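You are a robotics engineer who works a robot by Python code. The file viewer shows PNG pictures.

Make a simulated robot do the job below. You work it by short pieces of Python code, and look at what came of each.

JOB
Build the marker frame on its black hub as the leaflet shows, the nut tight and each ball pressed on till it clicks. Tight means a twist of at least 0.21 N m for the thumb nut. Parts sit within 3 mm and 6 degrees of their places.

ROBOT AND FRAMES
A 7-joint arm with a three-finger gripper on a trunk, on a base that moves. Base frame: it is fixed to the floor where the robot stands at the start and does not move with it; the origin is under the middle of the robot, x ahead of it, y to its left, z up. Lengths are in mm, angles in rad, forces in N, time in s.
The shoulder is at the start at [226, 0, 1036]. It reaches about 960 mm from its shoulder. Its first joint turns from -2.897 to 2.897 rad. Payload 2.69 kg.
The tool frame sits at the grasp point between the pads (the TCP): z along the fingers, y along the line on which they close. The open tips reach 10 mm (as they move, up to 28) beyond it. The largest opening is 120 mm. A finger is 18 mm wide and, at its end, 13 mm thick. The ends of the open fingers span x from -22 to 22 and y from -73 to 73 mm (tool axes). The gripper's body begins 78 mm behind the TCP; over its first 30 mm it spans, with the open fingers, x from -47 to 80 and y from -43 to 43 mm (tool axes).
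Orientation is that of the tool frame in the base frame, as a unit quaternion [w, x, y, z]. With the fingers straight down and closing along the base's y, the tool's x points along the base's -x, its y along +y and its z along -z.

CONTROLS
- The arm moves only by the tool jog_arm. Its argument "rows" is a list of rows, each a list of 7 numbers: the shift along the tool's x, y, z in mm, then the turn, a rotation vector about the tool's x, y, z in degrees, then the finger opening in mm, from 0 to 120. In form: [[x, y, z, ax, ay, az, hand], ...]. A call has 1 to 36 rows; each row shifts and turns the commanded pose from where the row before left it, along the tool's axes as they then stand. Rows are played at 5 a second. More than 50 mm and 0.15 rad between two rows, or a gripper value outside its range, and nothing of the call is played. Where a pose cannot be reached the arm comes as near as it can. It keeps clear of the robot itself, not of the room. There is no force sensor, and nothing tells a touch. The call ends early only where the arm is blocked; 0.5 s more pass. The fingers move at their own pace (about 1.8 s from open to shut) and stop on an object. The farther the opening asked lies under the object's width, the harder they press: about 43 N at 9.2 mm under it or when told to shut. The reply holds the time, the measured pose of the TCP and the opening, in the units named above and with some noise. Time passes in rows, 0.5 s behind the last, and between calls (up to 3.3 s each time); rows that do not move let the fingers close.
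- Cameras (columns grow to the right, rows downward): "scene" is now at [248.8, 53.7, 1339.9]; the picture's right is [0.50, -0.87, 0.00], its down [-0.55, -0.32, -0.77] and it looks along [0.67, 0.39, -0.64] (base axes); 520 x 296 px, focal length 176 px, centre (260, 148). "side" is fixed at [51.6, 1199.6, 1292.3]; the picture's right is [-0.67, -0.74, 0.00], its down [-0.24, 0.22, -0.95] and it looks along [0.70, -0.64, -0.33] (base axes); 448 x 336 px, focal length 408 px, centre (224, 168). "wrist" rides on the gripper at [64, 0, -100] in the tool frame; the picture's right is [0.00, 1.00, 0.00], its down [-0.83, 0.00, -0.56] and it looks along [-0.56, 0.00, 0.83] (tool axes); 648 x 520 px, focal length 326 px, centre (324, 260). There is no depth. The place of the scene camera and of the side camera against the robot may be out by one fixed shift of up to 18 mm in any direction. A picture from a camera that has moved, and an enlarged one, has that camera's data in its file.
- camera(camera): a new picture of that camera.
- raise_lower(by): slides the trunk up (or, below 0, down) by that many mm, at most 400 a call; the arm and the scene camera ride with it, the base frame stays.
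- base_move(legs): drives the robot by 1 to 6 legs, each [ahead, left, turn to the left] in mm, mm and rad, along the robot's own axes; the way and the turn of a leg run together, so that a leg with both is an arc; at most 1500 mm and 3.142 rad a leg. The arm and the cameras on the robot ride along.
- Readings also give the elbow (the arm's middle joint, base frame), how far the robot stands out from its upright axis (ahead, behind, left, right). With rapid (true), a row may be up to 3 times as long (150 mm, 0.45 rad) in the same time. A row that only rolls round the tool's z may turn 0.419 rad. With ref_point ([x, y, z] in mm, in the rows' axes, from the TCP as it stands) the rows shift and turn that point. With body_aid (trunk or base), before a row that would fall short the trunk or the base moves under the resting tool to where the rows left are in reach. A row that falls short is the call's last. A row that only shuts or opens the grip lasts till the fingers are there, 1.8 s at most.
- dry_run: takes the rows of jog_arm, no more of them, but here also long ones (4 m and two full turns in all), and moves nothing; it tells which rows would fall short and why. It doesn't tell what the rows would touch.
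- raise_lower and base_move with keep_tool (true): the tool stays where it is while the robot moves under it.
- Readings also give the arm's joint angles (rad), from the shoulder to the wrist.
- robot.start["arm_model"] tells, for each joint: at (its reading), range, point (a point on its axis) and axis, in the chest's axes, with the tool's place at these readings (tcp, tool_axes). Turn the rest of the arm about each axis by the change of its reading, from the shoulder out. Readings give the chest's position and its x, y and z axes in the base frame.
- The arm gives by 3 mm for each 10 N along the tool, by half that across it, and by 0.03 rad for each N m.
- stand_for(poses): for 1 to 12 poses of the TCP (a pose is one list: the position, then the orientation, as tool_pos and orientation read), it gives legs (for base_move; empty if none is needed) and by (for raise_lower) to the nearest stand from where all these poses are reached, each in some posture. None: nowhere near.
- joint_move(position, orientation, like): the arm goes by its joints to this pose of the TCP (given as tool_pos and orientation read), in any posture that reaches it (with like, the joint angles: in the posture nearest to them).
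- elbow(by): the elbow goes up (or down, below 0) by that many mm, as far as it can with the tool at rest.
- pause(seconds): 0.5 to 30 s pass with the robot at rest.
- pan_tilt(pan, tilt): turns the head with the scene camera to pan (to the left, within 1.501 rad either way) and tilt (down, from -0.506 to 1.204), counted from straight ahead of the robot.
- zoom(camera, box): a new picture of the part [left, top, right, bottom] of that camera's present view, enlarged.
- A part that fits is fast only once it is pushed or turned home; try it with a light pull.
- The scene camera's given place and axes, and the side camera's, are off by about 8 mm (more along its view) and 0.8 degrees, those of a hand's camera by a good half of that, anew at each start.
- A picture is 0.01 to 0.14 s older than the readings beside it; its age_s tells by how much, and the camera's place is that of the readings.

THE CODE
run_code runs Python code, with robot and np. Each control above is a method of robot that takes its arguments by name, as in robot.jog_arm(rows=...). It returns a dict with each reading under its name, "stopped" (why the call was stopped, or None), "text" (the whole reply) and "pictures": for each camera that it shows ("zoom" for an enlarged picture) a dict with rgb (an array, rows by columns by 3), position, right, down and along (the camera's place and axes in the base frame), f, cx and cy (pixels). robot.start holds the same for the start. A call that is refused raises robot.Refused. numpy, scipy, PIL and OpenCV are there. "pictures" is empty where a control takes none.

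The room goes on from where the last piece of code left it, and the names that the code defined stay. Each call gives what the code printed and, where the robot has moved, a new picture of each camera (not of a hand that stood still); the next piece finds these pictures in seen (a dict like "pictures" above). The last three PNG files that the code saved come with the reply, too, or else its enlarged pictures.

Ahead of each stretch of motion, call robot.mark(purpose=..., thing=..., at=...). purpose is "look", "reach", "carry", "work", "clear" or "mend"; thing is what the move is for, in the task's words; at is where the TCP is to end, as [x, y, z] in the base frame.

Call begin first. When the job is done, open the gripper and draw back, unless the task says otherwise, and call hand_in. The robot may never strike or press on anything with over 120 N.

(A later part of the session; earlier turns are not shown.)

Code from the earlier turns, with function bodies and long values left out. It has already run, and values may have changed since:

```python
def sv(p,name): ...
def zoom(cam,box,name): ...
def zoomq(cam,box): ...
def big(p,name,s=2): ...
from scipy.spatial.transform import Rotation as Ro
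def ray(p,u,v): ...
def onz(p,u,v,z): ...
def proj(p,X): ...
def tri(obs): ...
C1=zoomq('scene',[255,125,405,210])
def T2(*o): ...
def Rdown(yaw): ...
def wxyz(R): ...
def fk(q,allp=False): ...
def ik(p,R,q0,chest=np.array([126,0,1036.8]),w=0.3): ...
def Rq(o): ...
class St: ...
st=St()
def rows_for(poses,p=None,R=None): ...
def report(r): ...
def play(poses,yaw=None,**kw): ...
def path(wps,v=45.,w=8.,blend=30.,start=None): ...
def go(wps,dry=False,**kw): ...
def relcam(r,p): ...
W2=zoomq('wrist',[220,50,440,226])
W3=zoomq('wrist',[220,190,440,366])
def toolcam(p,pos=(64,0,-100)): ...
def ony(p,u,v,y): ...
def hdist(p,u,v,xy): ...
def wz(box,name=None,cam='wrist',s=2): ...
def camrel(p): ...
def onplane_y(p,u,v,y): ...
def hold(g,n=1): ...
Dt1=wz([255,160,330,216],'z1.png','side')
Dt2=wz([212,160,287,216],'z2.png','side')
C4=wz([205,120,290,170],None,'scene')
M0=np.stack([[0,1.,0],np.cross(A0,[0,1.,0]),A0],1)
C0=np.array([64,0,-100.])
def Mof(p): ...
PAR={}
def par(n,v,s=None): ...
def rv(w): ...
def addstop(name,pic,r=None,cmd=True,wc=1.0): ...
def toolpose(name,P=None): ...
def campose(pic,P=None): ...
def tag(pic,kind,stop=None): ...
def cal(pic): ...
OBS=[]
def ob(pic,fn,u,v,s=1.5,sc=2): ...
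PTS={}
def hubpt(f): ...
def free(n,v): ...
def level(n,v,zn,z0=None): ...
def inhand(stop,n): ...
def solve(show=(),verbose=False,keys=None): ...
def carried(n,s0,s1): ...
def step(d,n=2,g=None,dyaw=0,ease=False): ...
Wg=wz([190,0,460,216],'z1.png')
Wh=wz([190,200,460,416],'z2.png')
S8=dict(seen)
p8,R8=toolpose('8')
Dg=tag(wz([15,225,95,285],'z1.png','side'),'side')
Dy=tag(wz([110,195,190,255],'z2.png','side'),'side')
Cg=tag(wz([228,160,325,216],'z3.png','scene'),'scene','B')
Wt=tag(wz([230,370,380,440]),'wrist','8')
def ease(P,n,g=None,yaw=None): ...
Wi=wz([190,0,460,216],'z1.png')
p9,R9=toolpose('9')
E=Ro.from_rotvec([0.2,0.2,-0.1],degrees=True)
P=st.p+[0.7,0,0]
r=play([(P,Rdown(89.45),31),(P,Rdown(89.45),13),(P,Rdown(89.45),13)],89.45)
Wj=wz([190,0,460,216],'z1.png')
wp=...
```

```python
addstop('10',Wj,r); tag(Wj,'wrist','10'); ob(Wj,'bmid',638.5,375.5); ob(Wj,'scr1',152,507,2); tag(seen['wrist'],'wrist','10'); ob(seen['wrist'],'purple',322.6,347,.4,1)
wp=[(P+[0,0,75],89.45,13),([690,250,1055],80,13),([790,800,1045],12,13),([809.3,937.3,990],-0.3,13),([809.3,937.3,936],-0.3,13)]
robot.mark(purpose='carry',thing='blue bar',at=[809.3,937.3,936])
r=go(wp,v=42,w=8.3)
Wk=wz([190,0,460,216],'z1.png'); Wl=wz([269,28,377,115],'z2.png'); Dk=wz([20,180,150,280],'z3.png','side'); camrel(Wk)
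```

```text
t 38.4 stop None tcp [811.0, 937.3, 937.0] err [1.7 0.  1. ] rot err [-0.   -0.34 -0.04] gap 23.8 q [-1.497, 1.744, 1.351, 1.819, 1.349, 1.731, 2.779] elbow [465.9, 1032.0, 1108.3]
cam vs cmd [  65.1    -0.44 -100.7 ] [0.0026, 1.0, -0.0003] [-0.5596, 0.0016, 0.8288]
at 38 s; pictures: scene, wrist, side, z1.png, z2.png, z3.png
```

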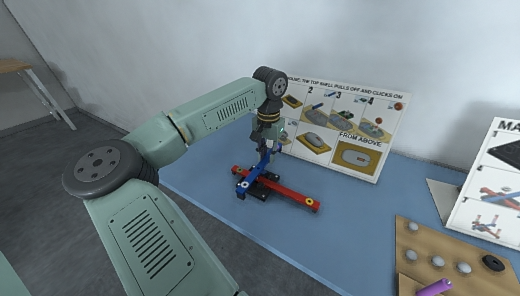

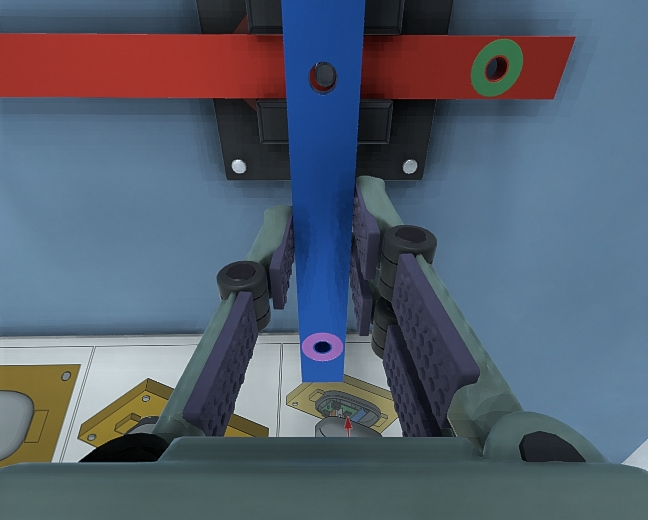

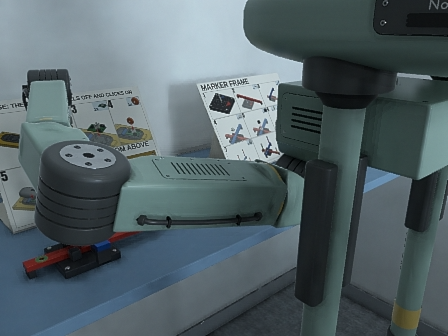

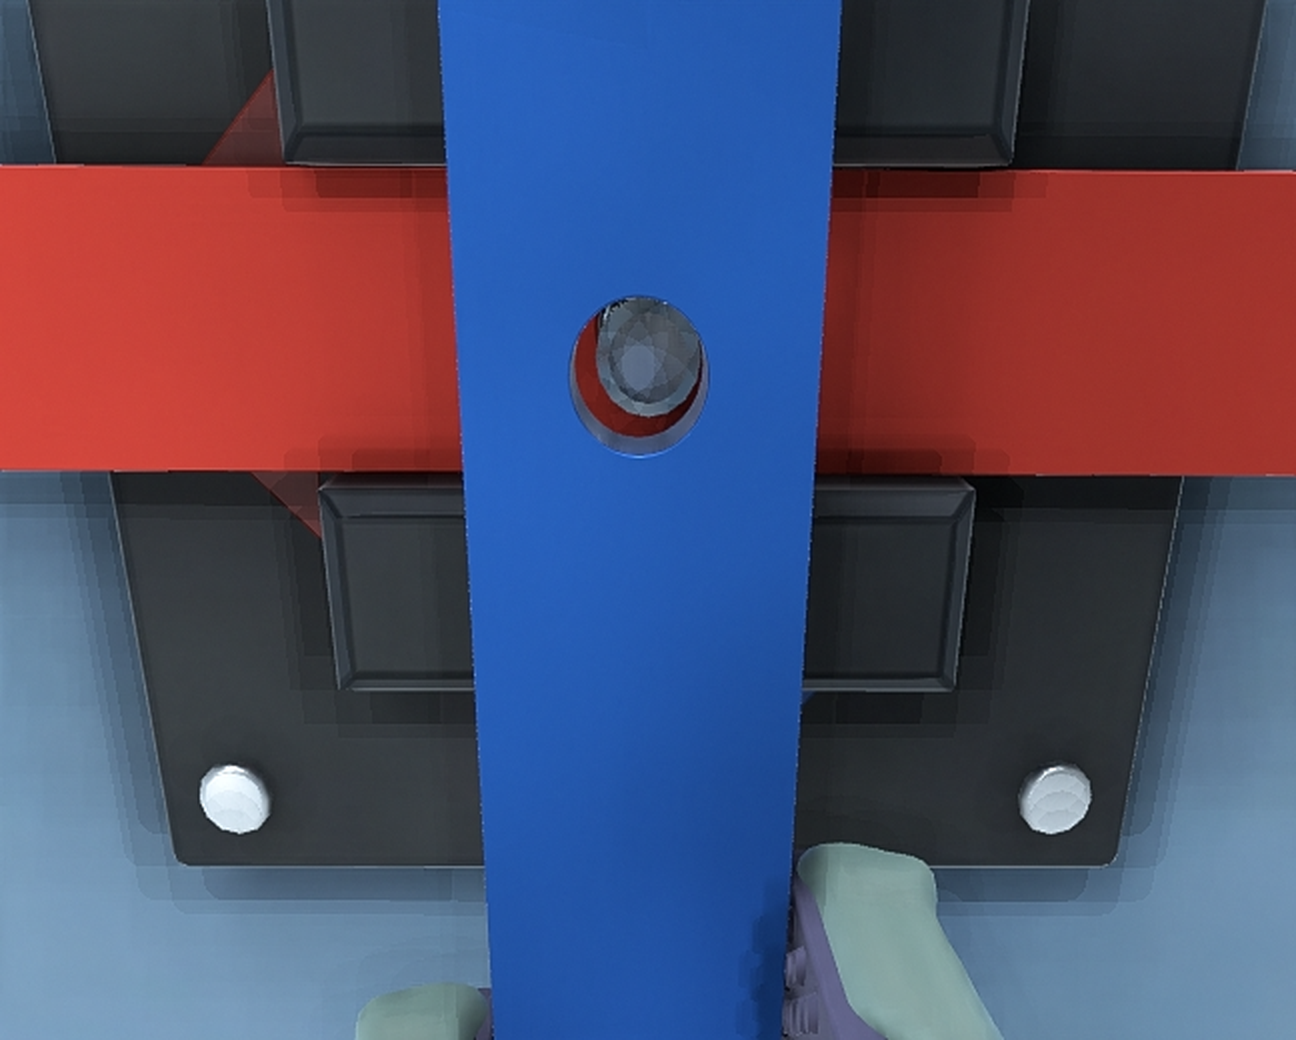

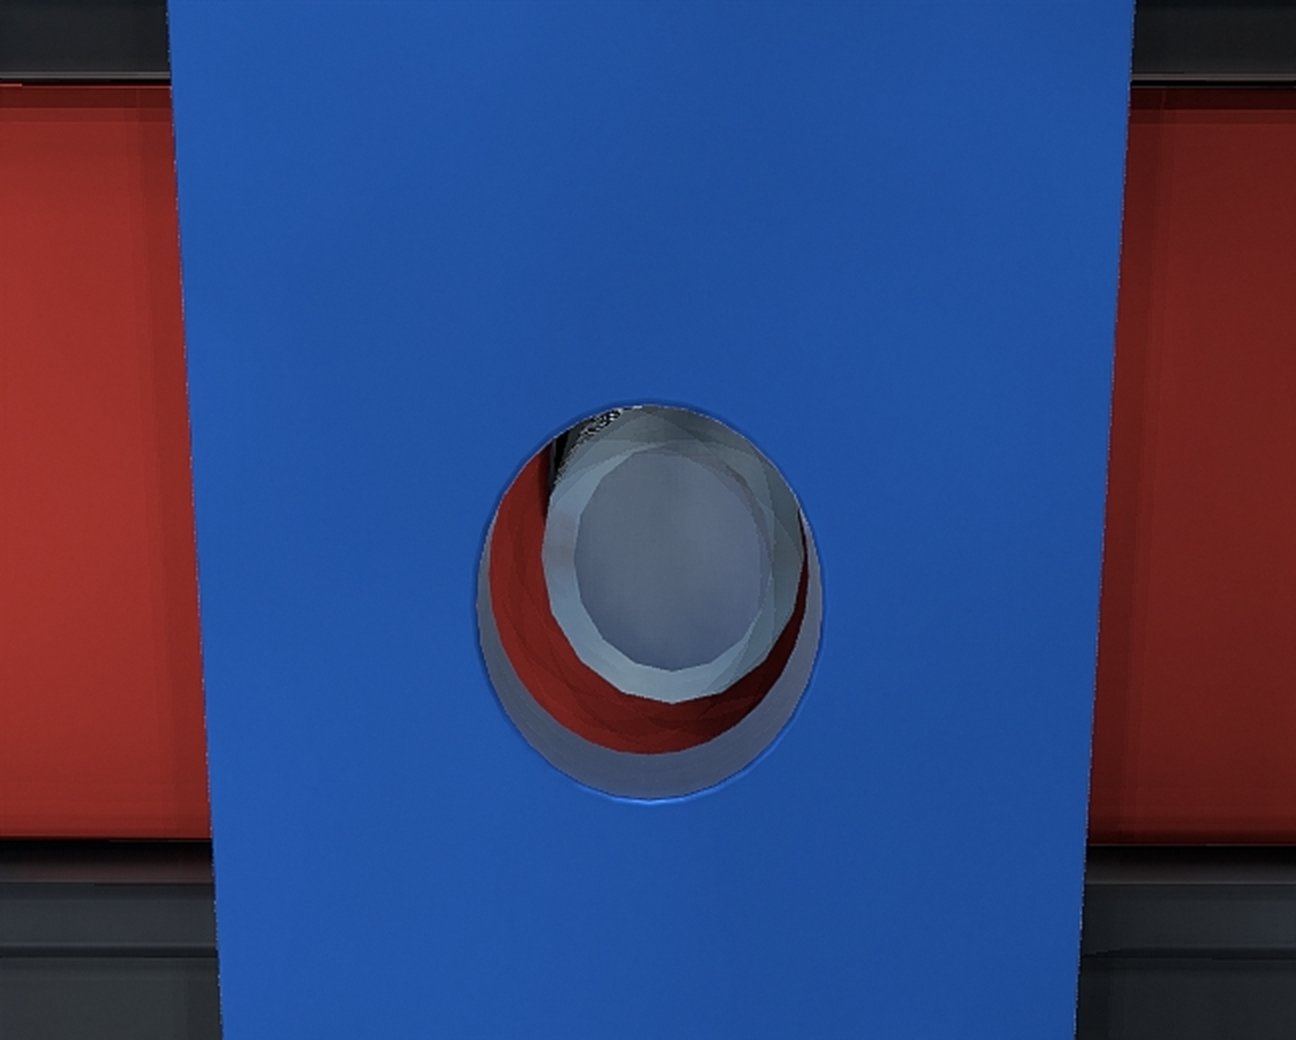

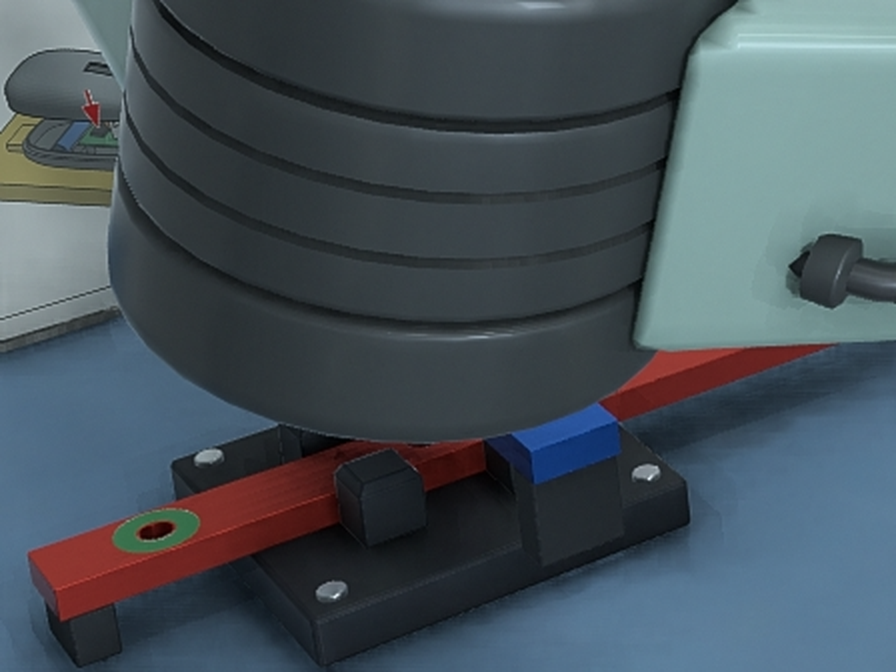

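```python
addstop('11',Wk,r); tag(Wk,'wrist','11');tag(Wl,'wrist','11'); tag(seen['wrist'],'wrist','11')
ob(Wk,'s+-',235,799,2);ob(Wk,'s++',1055,799,2);ob(Wl,'stud',673,557,2);ob(Wl,carried('bmid','10','11'),650,603,4); ob(seen['wrist'],'G',497,68.3,.4,1)
solve(['wrist','hub','G'])
p,R=toolpose('11'); print('tool',p,p-st.p,(Ro.from_matrix(R)*st.R.inv()).as_rotvec(degrees=True))
h=carried('bmid','10','11')(PAR); s=PTS['stud'](PAR); print('hole',h,'stud',s,'diff',s-h)
a=carried('purple','10','11')(PAR);b=carried('white','10','11')(PAR); print('bar dir',np.degrees(np.arctan2(*(a-b)[1::-1])),a[2]-b[2])
d=s-h; drop=h[2]-(PAR['hub'][2]+20)
print(d,drop)
if np.linalg.norm(d[:2])<1.3:
    p0=st.p+[d[0],d[1],0]
    r=play([(p0+[0,0,-dz],st.R,13) for dz in (1,4,9,16,24,drop-6,drop-1.5,drop+0.3)])
    Wm=wz([190,0,460,216],'z2.png'); Cm=wz([222,130,327,215],'z3.png','scene'); camrel(Wm)
```

```text
rms 0.36930120887206186 n 116
wrist [ 3.8   0.33 -2.87  0.18  0.02 -0.01] +- [0.34 0.34 3.08 0.08 0.08 0.08]
hub [751.18 938.01 864.43  -0.36] +- [0.36 0.36 3.13 0.09]
G [ 751.42 1013.31] +- [0.44 0.45]
tool [809.44 936.94 937.13] [ 0.14 -0.36  1.13] [ 0.04 -0.22  0.01]
hole [750.98 937.32 921.41] stud [751.18 938.01 904.57] diff [  0.2    0.68 -16.84]
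bar dir -0.44939005030593704 0.5245936268946707
[  0.2    0.68 -16.84] 36.97709374421015
t 40.5 stop None tcp [809.5, 938.4, 900.9] err [-0.    0.42  2.18] rot err [-0.   -0.11 -0.16] gap 23.8 q [-1.504, 1.698, 1.408, 1.848, 1.403, 1.689, 2.772] elbow [464.9, 1034.9, 1084.9]
cam vs cmd [  66.91    0.87 -101.38] [0.0033, 1.0, 0.0012] [-0.5566, 0.0008, 0.8309]
at 40 s; pictures: scene, wrist, side, z2.png, z3.png
```

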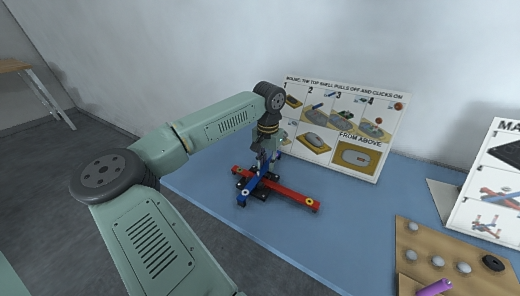

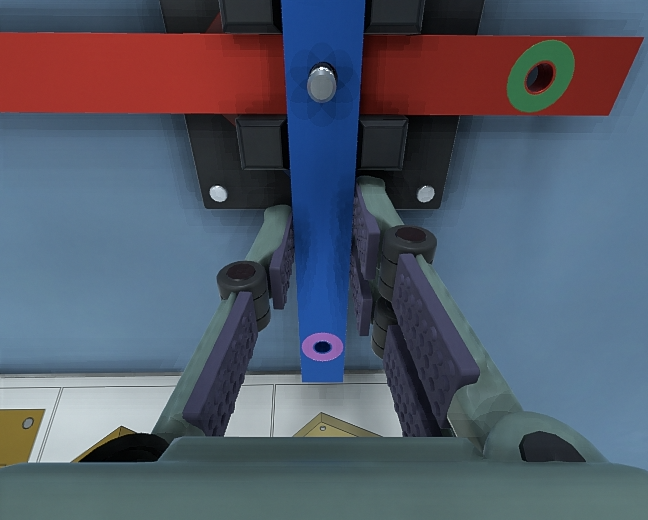

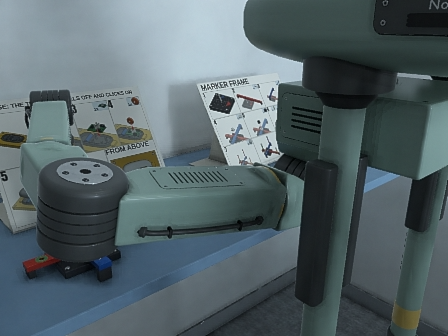

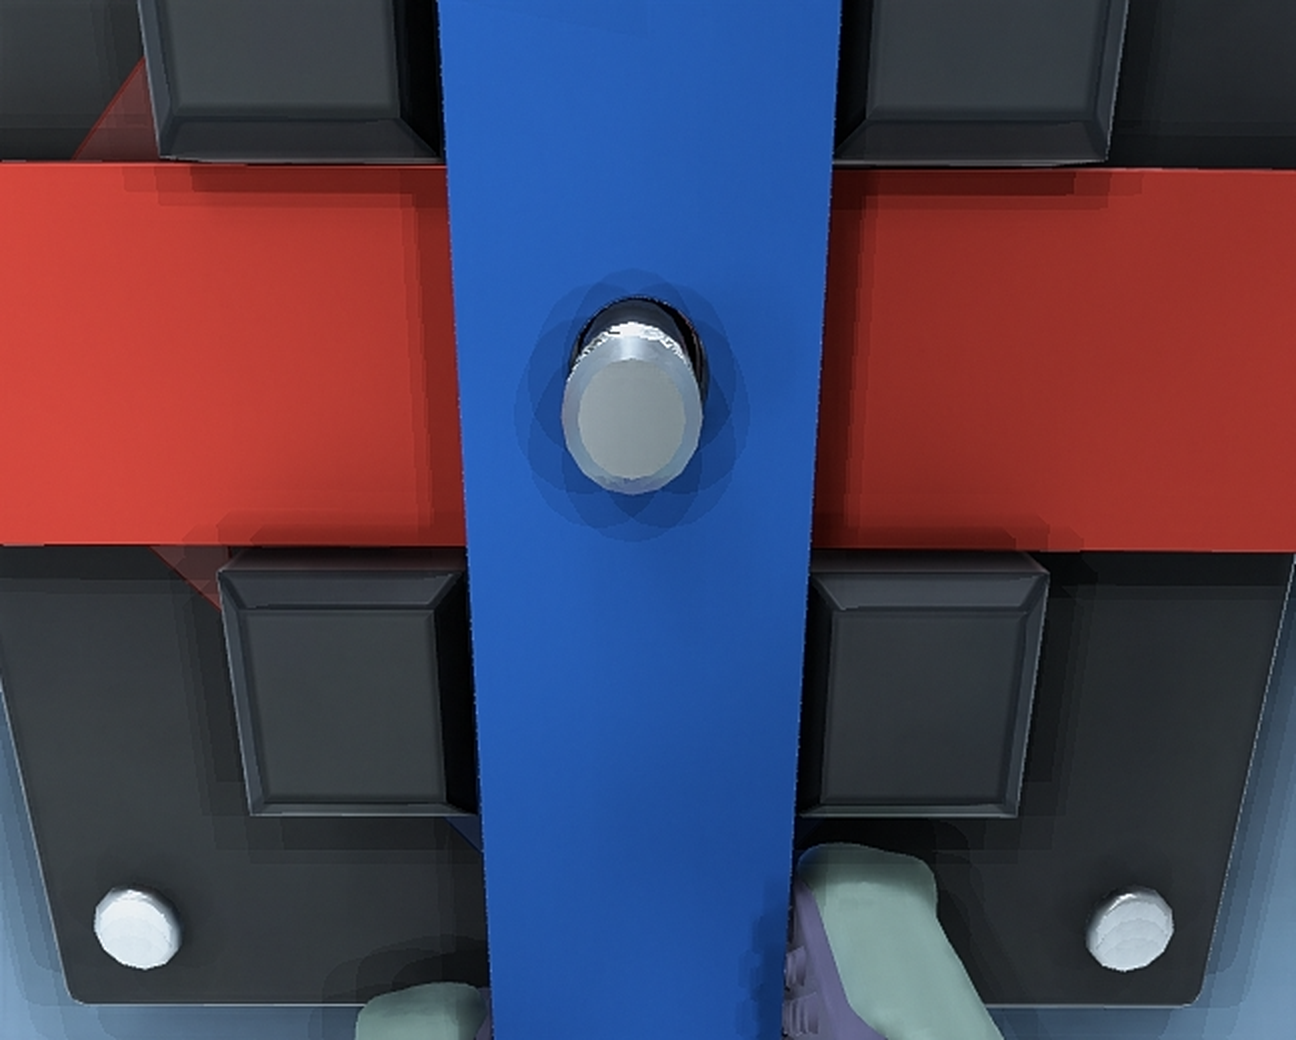

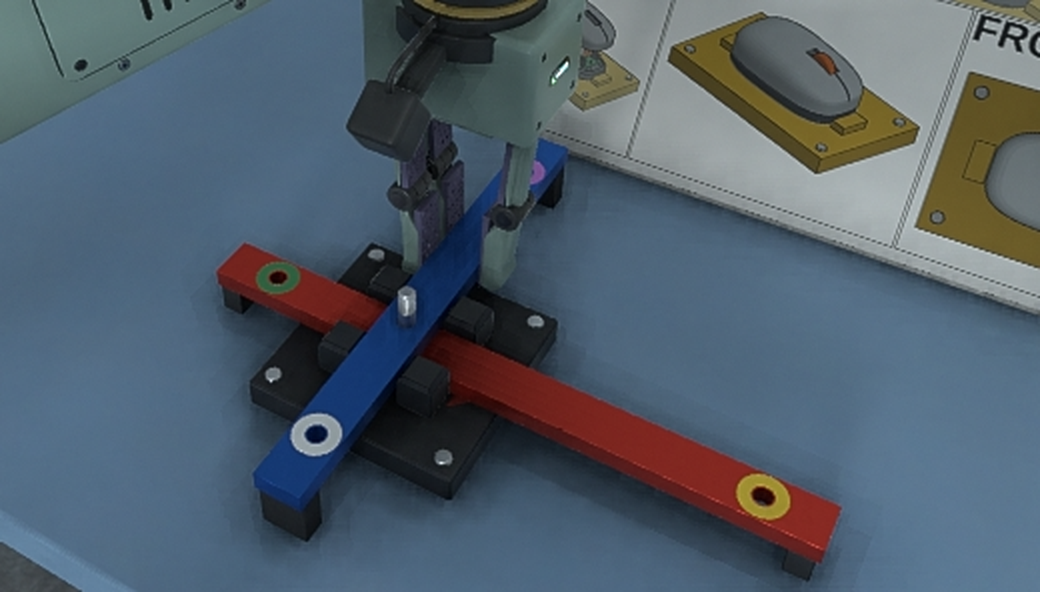

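```python
addstop('12',Wm,r); tag(Wm,'wrist','12'); tag(seen['wrist'],'wrist','12'); tag(Cm,'scene','B')
ob(Wm,'s+-',135,928,2);ob(Wm,'s++',1131,929,2);ob(Wm,'stud',632,418,2); ob(seen['wrist'],'G',540.5,77.5,.4,1)
level('Wh',(676,938),'zblue2',884.5); level('Pu',(876,937),'zblue2')
ob(Cm,'Wh',316,434); ob(seen['wrist'],'Pu',322.6,347,.4,1); ob(Cm,carried('white','10','12'),316,434)
Cn=tag(wz([390,210,520,296],'z1.png','scene'),'scene','B'); big(C4,'z2.png'); big(Wt,'z3.png')
```

```text
at 40 s; pictures: z1.png, z2.png, z3.png
```

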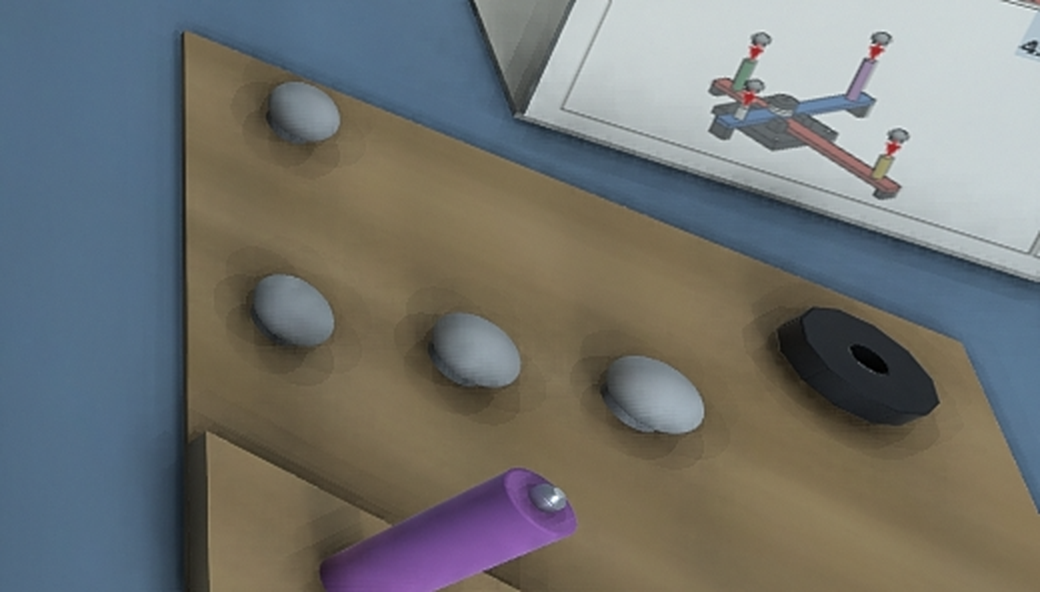

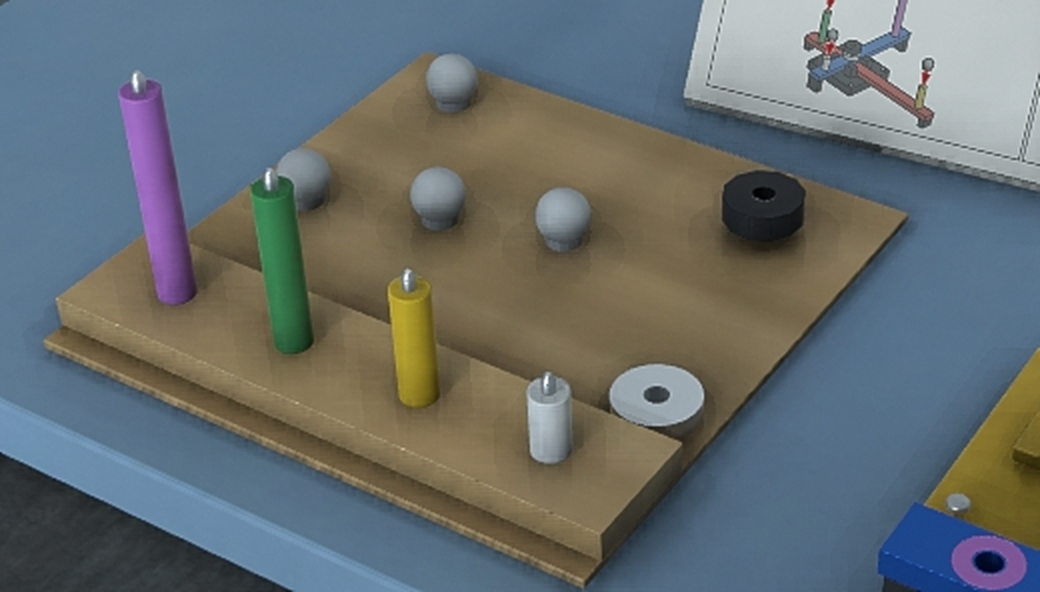

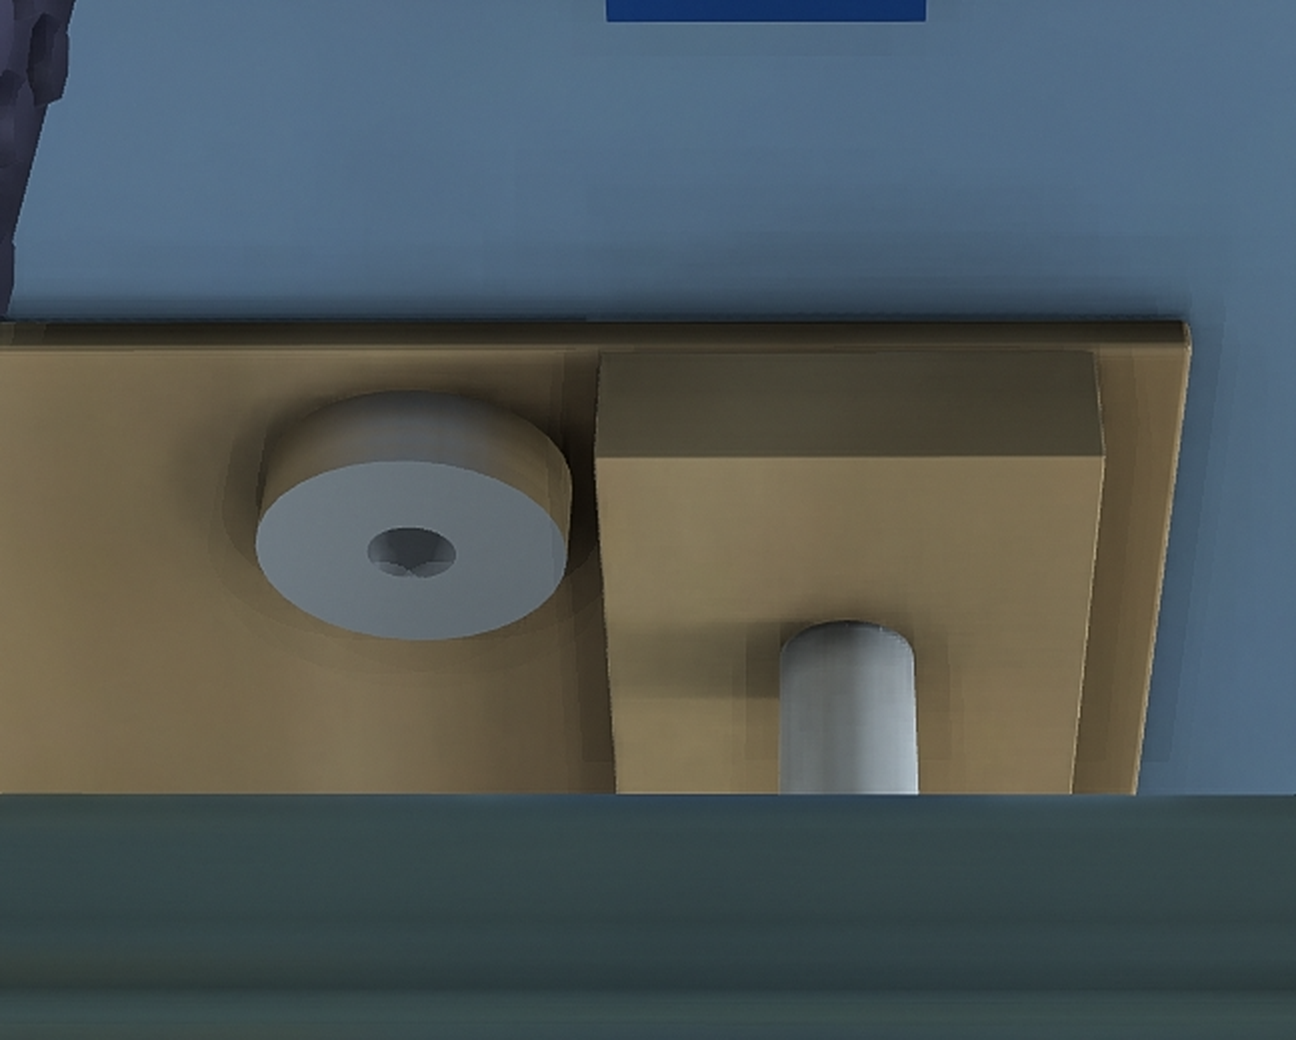

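```python
free('wash',(690,335,862)); ob(C4,'wash',657,394); ob(Wt,'wash',411.5,552,2); ob(Dt1,'wash',535,287,3)
free('nut',(805,345,872)); ob(C4,'nut',764,193); ob(Cn,'nut',868,359); ob(Dt2,'nut',638,150); ob(C1,'nut',91,78.5)
for n,v in dict(B1=(815,505),B2=(730,515),B3=(745,465),B4=(760,415)).items(): level(n,v,'zball',868)
for n,a,b,c in (('B1',(452,80),(304,113),(150,304)),('B2',(304,176),(293,311),(383,425)),('B3',(438,194),(476,350),(498,343)),('B4',(563,214),(654,395),(603,277))):
    ob(C4,n,*a,s=2);ob(Cn,n,*b,s=2);ob(Dt2,n,*c)
for n,v,a,b in (('Pt',(644,514,955),(141,90),(190,142)),('Gt',(644,460,935),(272,187),(360,177)),('Yt',(644,406,915),(409,288),(519,207)),('Wt',(644,352,895),(549,389),(665,236))):
    free(n,v); ob(C4,n,*a,s=2); ob(Dt1,n,*b,s=2)
ob(Cn,'Pt',540,504,3)
level('blk1',(672,318),'zblk',865); level('blk2',(622,318),'zblk'); level('blk3',(672,545),'zblk')
ob(Wt,'blk1',595,457,2);ob(Wt,'blk2',1105,457,2);ob(C4,'blk1',683,442,2);ob(C4,'blk2',602,537,2);ob(Dt1,'blk2',839,333,2);ob(Dt2,'blk3',481,540,2);ob(Cn,'blk3',206,432,2)
level('tr1',(850,540),'ztray',853); level('tr2',(850,315),'ztray'); ob(Cn,'tr1',185,33,2);ob(Cn,'tr2',963,342,2);ob(C4,'tr2',907,214,2);ob(C4,'tr1',428,53,3)
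solve(['wrist','hub','wash','nut','B1','B2','B3','B4','zball','Pt','Gt','Yt','Wt','blk1','blk2','blk3','zblk','ztray','Wh','Pu','zblue2','G','Y','zred2'])
c=cal(Wt); zt=PAR['wash'][2]
print('washer dia',onz(c,256/2,548/2,zt),onz(c,568/2,552/2,zt),'hole',onz(c,367/2,552/2,zt),onz(c,456/2,552/2,zt))
print('washer bottom',hdist(c,414/2,391/2,onz(c,411/2,461/2,zt)[:2]))
def size(p,px,X): c=cal(p); return px/2/p['f']*((X-c['position'])@c['along'])
print('post dia',size(Dt1,71,PAR['Pt']),'pin',size(Dt1,24,PAR['Pt']),'ball',size(Dt2,95,PTS['B2'](PAR)),'skirt',size(Dt2,65,PTS['B2'](PAR)),'nut',size(Dt2,128,PAR['nut']),size(C4,83,PAR['nut']))
print('pin top',hdist(cal(Dt1),191/2,108/2,PAR['Pt'][:2]))
cn=cal(Dt2); u=(PAR['nut']-cn['position'])[:2];u/=np.linalg.norm(u)
print('nut body bottom',hdist(cn,636/2,213/2,PAR['nut'][:2]-16*u),'boss bottom',hdist(cn,636/2,222/2,PAR['nut'][:2]-9*u))
```

```text
rms 0.3718312368629861 n 162
wrist [ 3.76  0.21 -2.85  0.18  0.06 -0.01] +- [0.31 0.31 3.08 0.08 0.07 0.07]
hub [751.01 938.05 864.49  -0.34] +- [0.32 0.32 3.11 0.08]
wash [696.94 329.43 860.82] +- [0.45 0.57 3.12]
nut [809.13 349.85 869.1 ] +- [0.52 0.45 3.12]
B1 [820.63 501.36] +- [0.59 0.49]
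B2 [734.91 510.37] +- [0.53 0.49]
B3 [751.13 458.38] +- [0.53 0.5 ]
B4 [763.8  410.47] +- [0.54 0.5 ]
zball [864.44] +- [3.11]
Pt [653.75 502.35 949.57] +- [0.58 0.56 3.12]
Gt [653.06 449.59 929.59] +- [0.62 0.64 3.12]
Yt [652.48 395.84 909.73] +- [0.61 0.64 3.12]
Wt [652.05 342.65 889.92] +- [0.61 0.64 3.13]
blk1 [676.74 307.53] +- [0.43 0.57]
blk2 [626.98 308.04] +- [0.41 0.52]
blk3 [678.66 537.33] +- [0.68 0.6 ]
zblk [864.64] +- [3.11]
ztray [852.8] +- [3.18]
Wh [673.12 936.67] +- [0.95 0.87]
Pu [868.97 937.67] +- [1.28 0.43]
zblue2 [890.28] +- [2.04]
G [ 751.33 1013.35] +- [0.38 0.41]
Y [749.63 763.23] +- [0.4  0.39]
zred2 [874.66] +- [3.11]
washer dia [712.85 328.47 860.82] [680.85 329.62 860.82] hole [701.53 329.34 860.82] [692.37 329.47 860.82]
washer bottom [696.23 313.63 852.99]
post dia 14.21002395541295 pin 4.8033883792945185 ball 20.57602951500996 skirt 14.078335983954181 nut 31.705298262169222 31.192638008183877
pin top [653.92 502.5  956.84]
nut body bottom [798.25 361.58 858.49] boss bottom [802.87 356.33 853.49]
at 40 s; pictures: none, as the robot has not moved
```

```python
PTS['Wh']=lambda P:np.r_[P['Wh'],P['hub'][2]+20]; PTS['Pu']=lambda P:np.r_[P['Pu'],P['hub'][2]+20]
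OBS[:]=[(o[0],PTS[o[5]],*o[2:]) if o[5] in('Wh','Pu') else o for o in OBS]; PAR.pop('zblue2')
def tcam(p):
    d=PAR['wrist']; M=M0@rv(d[3:]); q=dict(p); q.update(position=C0+d[:3],right=M[:,0],down=M[:,1],along=M[:,2]); return q
def onx(p,u,v,x):
    o,d=ray(p,u,v); return o+d*(x-o[0])/d[0]
t3=tcam(W3);t2=tcam(W2)
print('thumb lip',onx(t3,294/2,100/2,8.7),onx(t3,313/2,316/2,-8.7),'fingers',onx(t2,937/2,754/2,21.7),onx(t3,917/2,164/2,4.3),onx(t3,905/2,256/2,-4.3),onx(t3,887/2,454/2,-21.7))
robot.mark(purpose='clear',thing='blue bar',at=[809.5,938,960])
r=play(hold(40))
robot.mark(purpose='reach',thing='washer',at=[697,329.4,882.5])
wp=[([809.5,938,975],-0.3,40),([745,480,995],-14,42),([697,329.4,955],-17,42),([697,329.4,908],-17,42)]
r=go(wp,v=42,w=8.3)
Wn=wz([190,60,460,276],'z1.png'); camrel(Wn)
```

```text
thumb lip [  8.7  -23.1   27.84] [ -8.7  -22.95  26.05] fingers [21.7  22.98 27.65] [ 4.3  22.94 26.24] [-4.3  22.97 27.74] [-21.7   22.75  25.96]
t 41.8 stop None tcp [809.7, 938.3, 898.7] err [ 0.2   0.32 -0.02] rot err [-0.   -0.11 -0.16] gap 40.0 q [-1.504, 1.696, 1.41, 1.848, 1.405, 1.688, 2.772] elbow [463.9, 1037.9, 1085.6]
t 46.3 stop None tcp [697.5, 328.0, 905.2] err [ 0.5 -1.4 -2.8] rot err [ 0.13  0.1  -0.14] gap 41.2 q [-0.122, 1.878, 1.51, 1.909, 1.26, 1.527, 1.639] elbow [745.0, 687.3, 1146.4]
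cam vs cmd [ 65.31  -2.19 -97.  ] [0.0052, 1.0001, -0.0017] [-0.5555, 0.0043, 0.8315]
at 46 s; pictures: scene, wrist, side, z1.png
```

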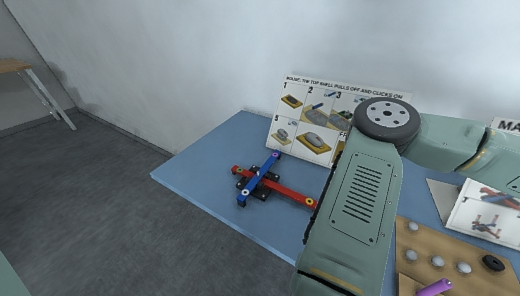

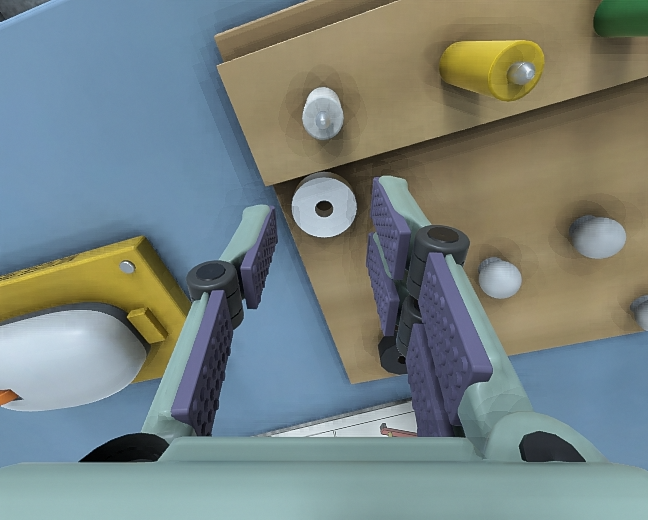

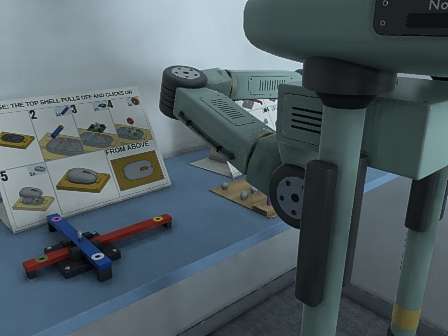

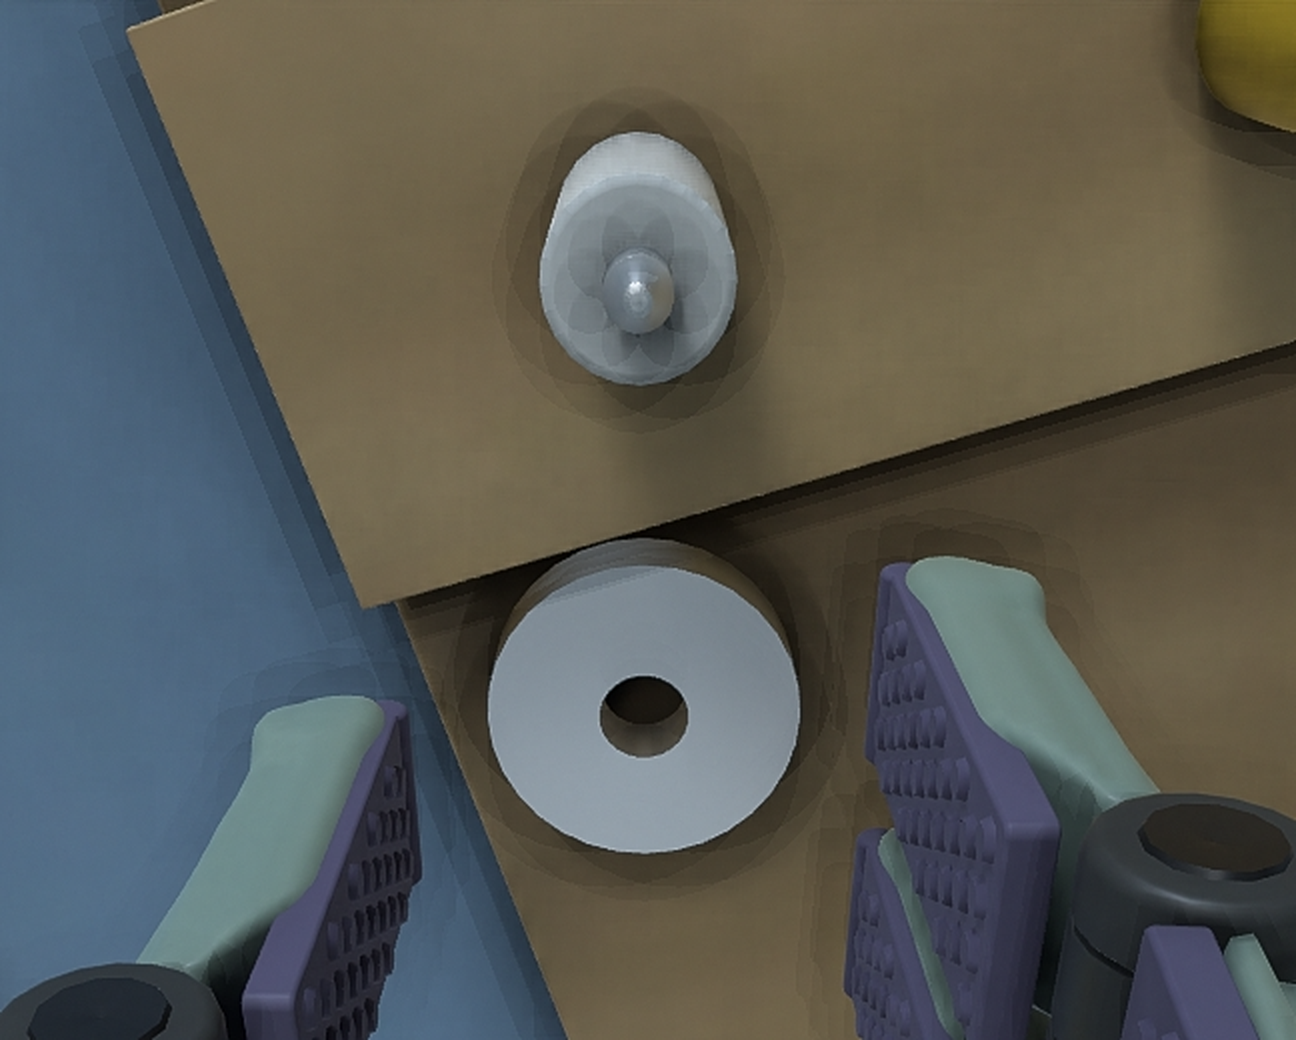

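```python
addstop('13',Wn,r,wc=0.2); tag(Wn,'wrist','13'); S13=dict(seen); tag(S13['wrist'],'wrist','13')
ob(Wn,'wash',644,716); ob(Wn,'Wt',638,283,2); ob(Wn,'blk1',364,608,2); ob(Wn,'blk2',128,32,2)
Do=tag(wz([20,205,120,280],'z1.png','side'),'side'); Co=tag(wz([222,148,327,215],'z2.png','scene'),'scene','B'); Wo=tag(wz([420,20,648,320],'z3.png'),'wrist','13')
solve(['wash'],keys=['stop_13','wash','Wt','blk1','blk2'])
p,R=toolpose('13'); print(p,p-st.p,'washer in tool',R.T@(PAR['wash']-p),'blk1',R.T@(PTS['blk1'](PAR)-p),'blk3',R.T@(PTS['blk3'](PAR)-p))
```

```text
rms 1.2817645751541742 n 166
  res scene B Wh [0.47 5.59]
  res wrist 12 Pu [  0.06 -21.64]
wash [696.9  329.42 860.81] +- [0.17 0.23 0.23]
[696.64 328.93 905.66] [-0.36 -0.47 -2.34] washer in tool [-0.15  0.46 44.85] blk1 [ 12.83 -26.38  40.99] blk3 [ 77.8  194.08  41.43]
at 46 s; pictures: z1.png, z2.png, z3.png
```

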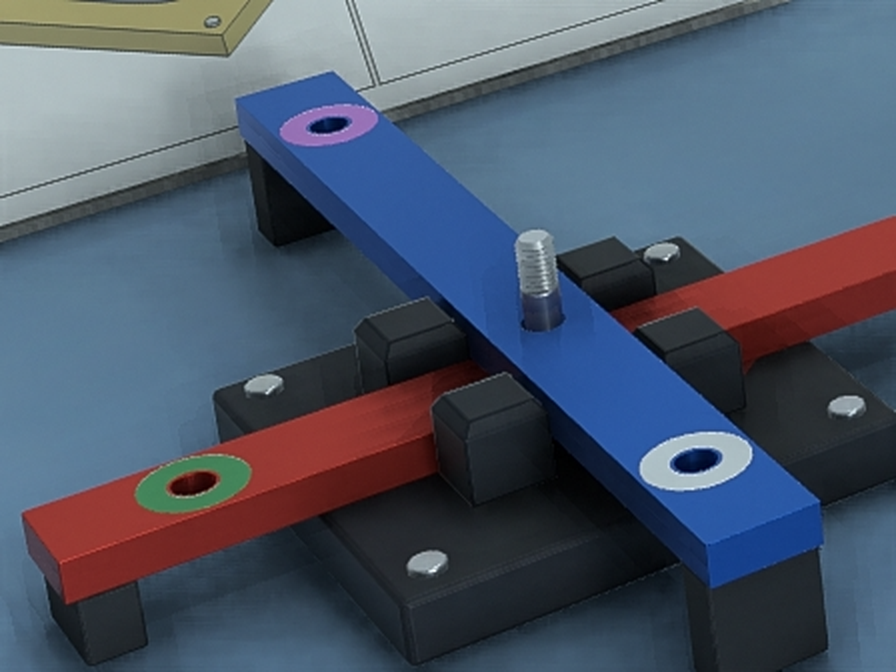

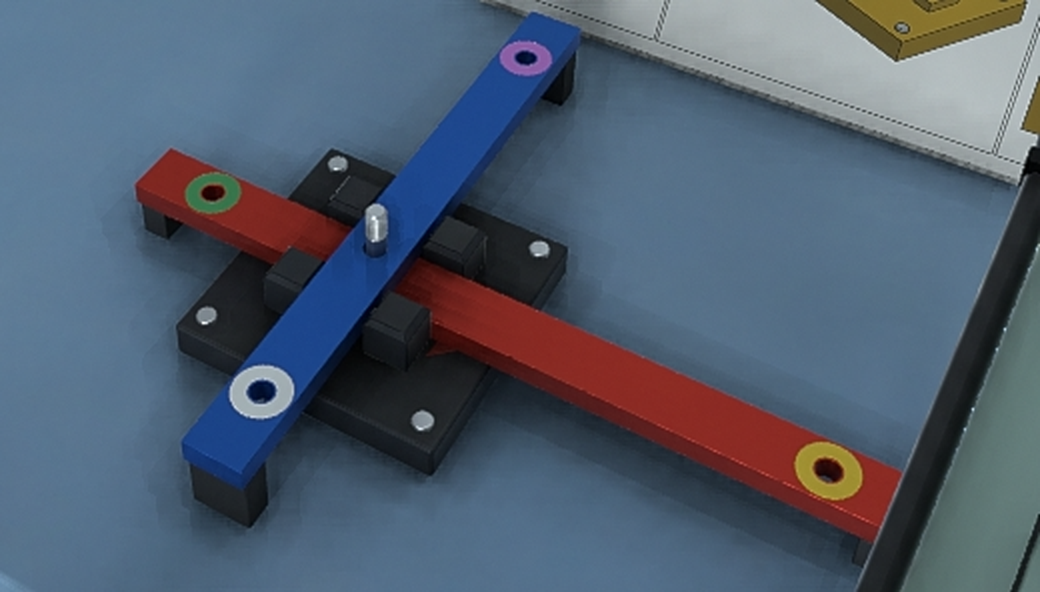

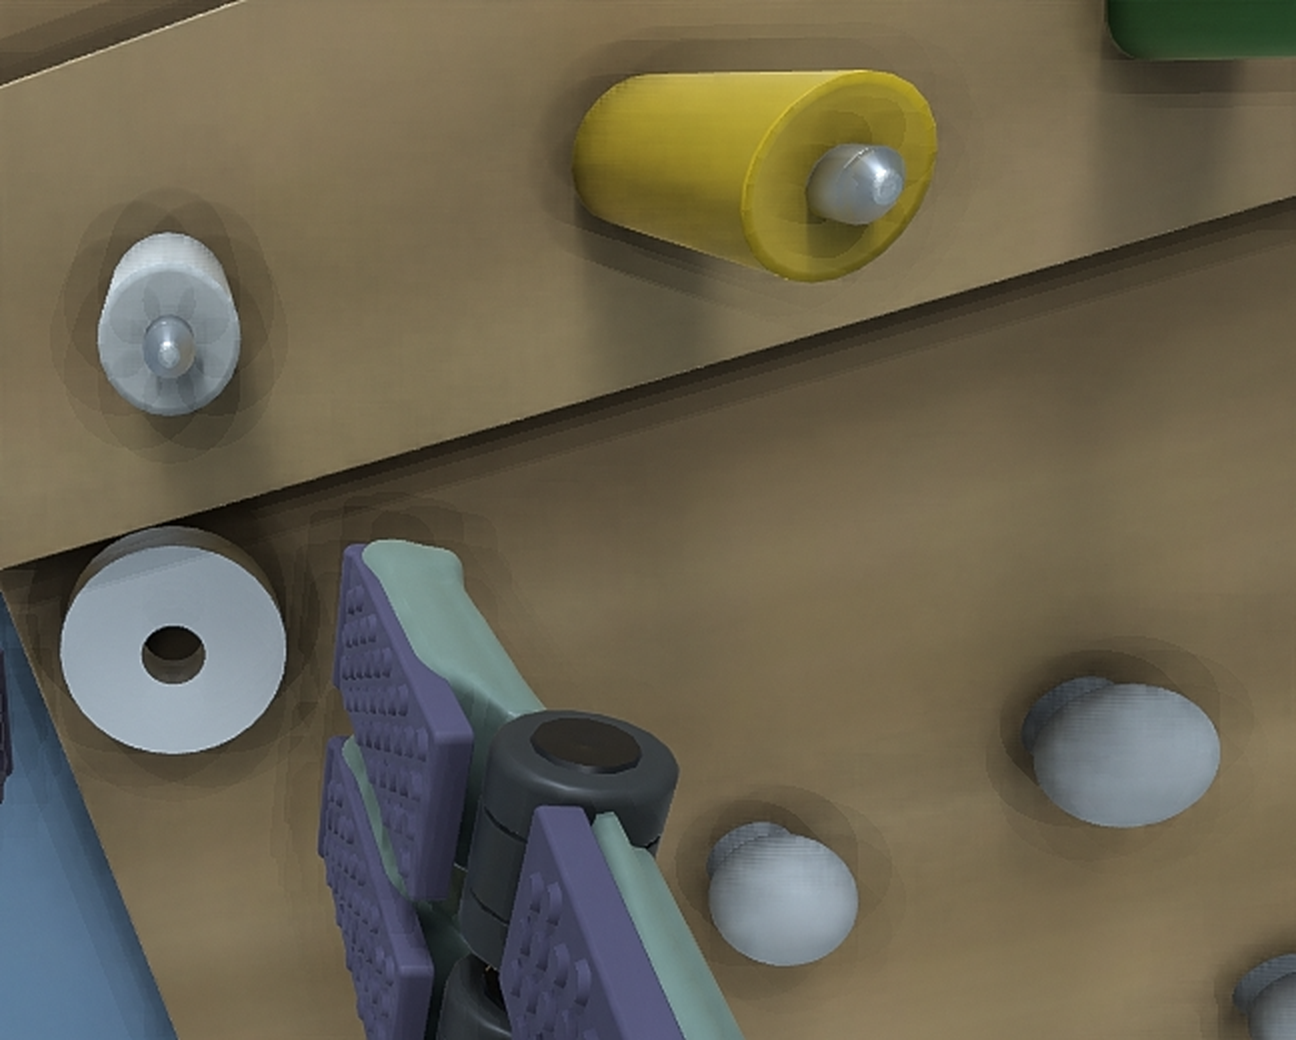

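```python
ob(Do,'Pu',328,125);ob(Do,'Wh',696,461);ob(Do,'G',193,484);ob(Co,'Pu',525.5,58);ob(Co,'Wh',262,391);ob(Wo,'Yt',840,177,3);ob(Wo,'B4',783,899,3);ob(Wo,'B3',1124,755,4)
P=st.p+R@np.array([-0.15,0.2,0])+[0,0,-23.6]
poses,_=ease(P,4,g=39)
r=play(poses+[(P,st.R,21),(P,st.R,21)])
Wp=wz([230,120,420,272],'z1.png'); camrel(Wp)
```

```text
t 48.4 stop None tcp [697.2, 330.0, 883.7] err [-0.    0.45 -0.7 ] rot err [ 0.02  0.11 -0.14] gap 29.6 q [-0.12, 1.854, 1.545, 1.925, 1.297, 1.497, 1.628] elbow [751.2, 688.1, 1139.4]
cam vs cmd [  65.     -1.52 -100.9 ] [0.004, 0.9999, -0.0011] [-0.5555, 0.0031, 0.8316]
at 48 s; pictures: scene, wrist, side, z1.png
```

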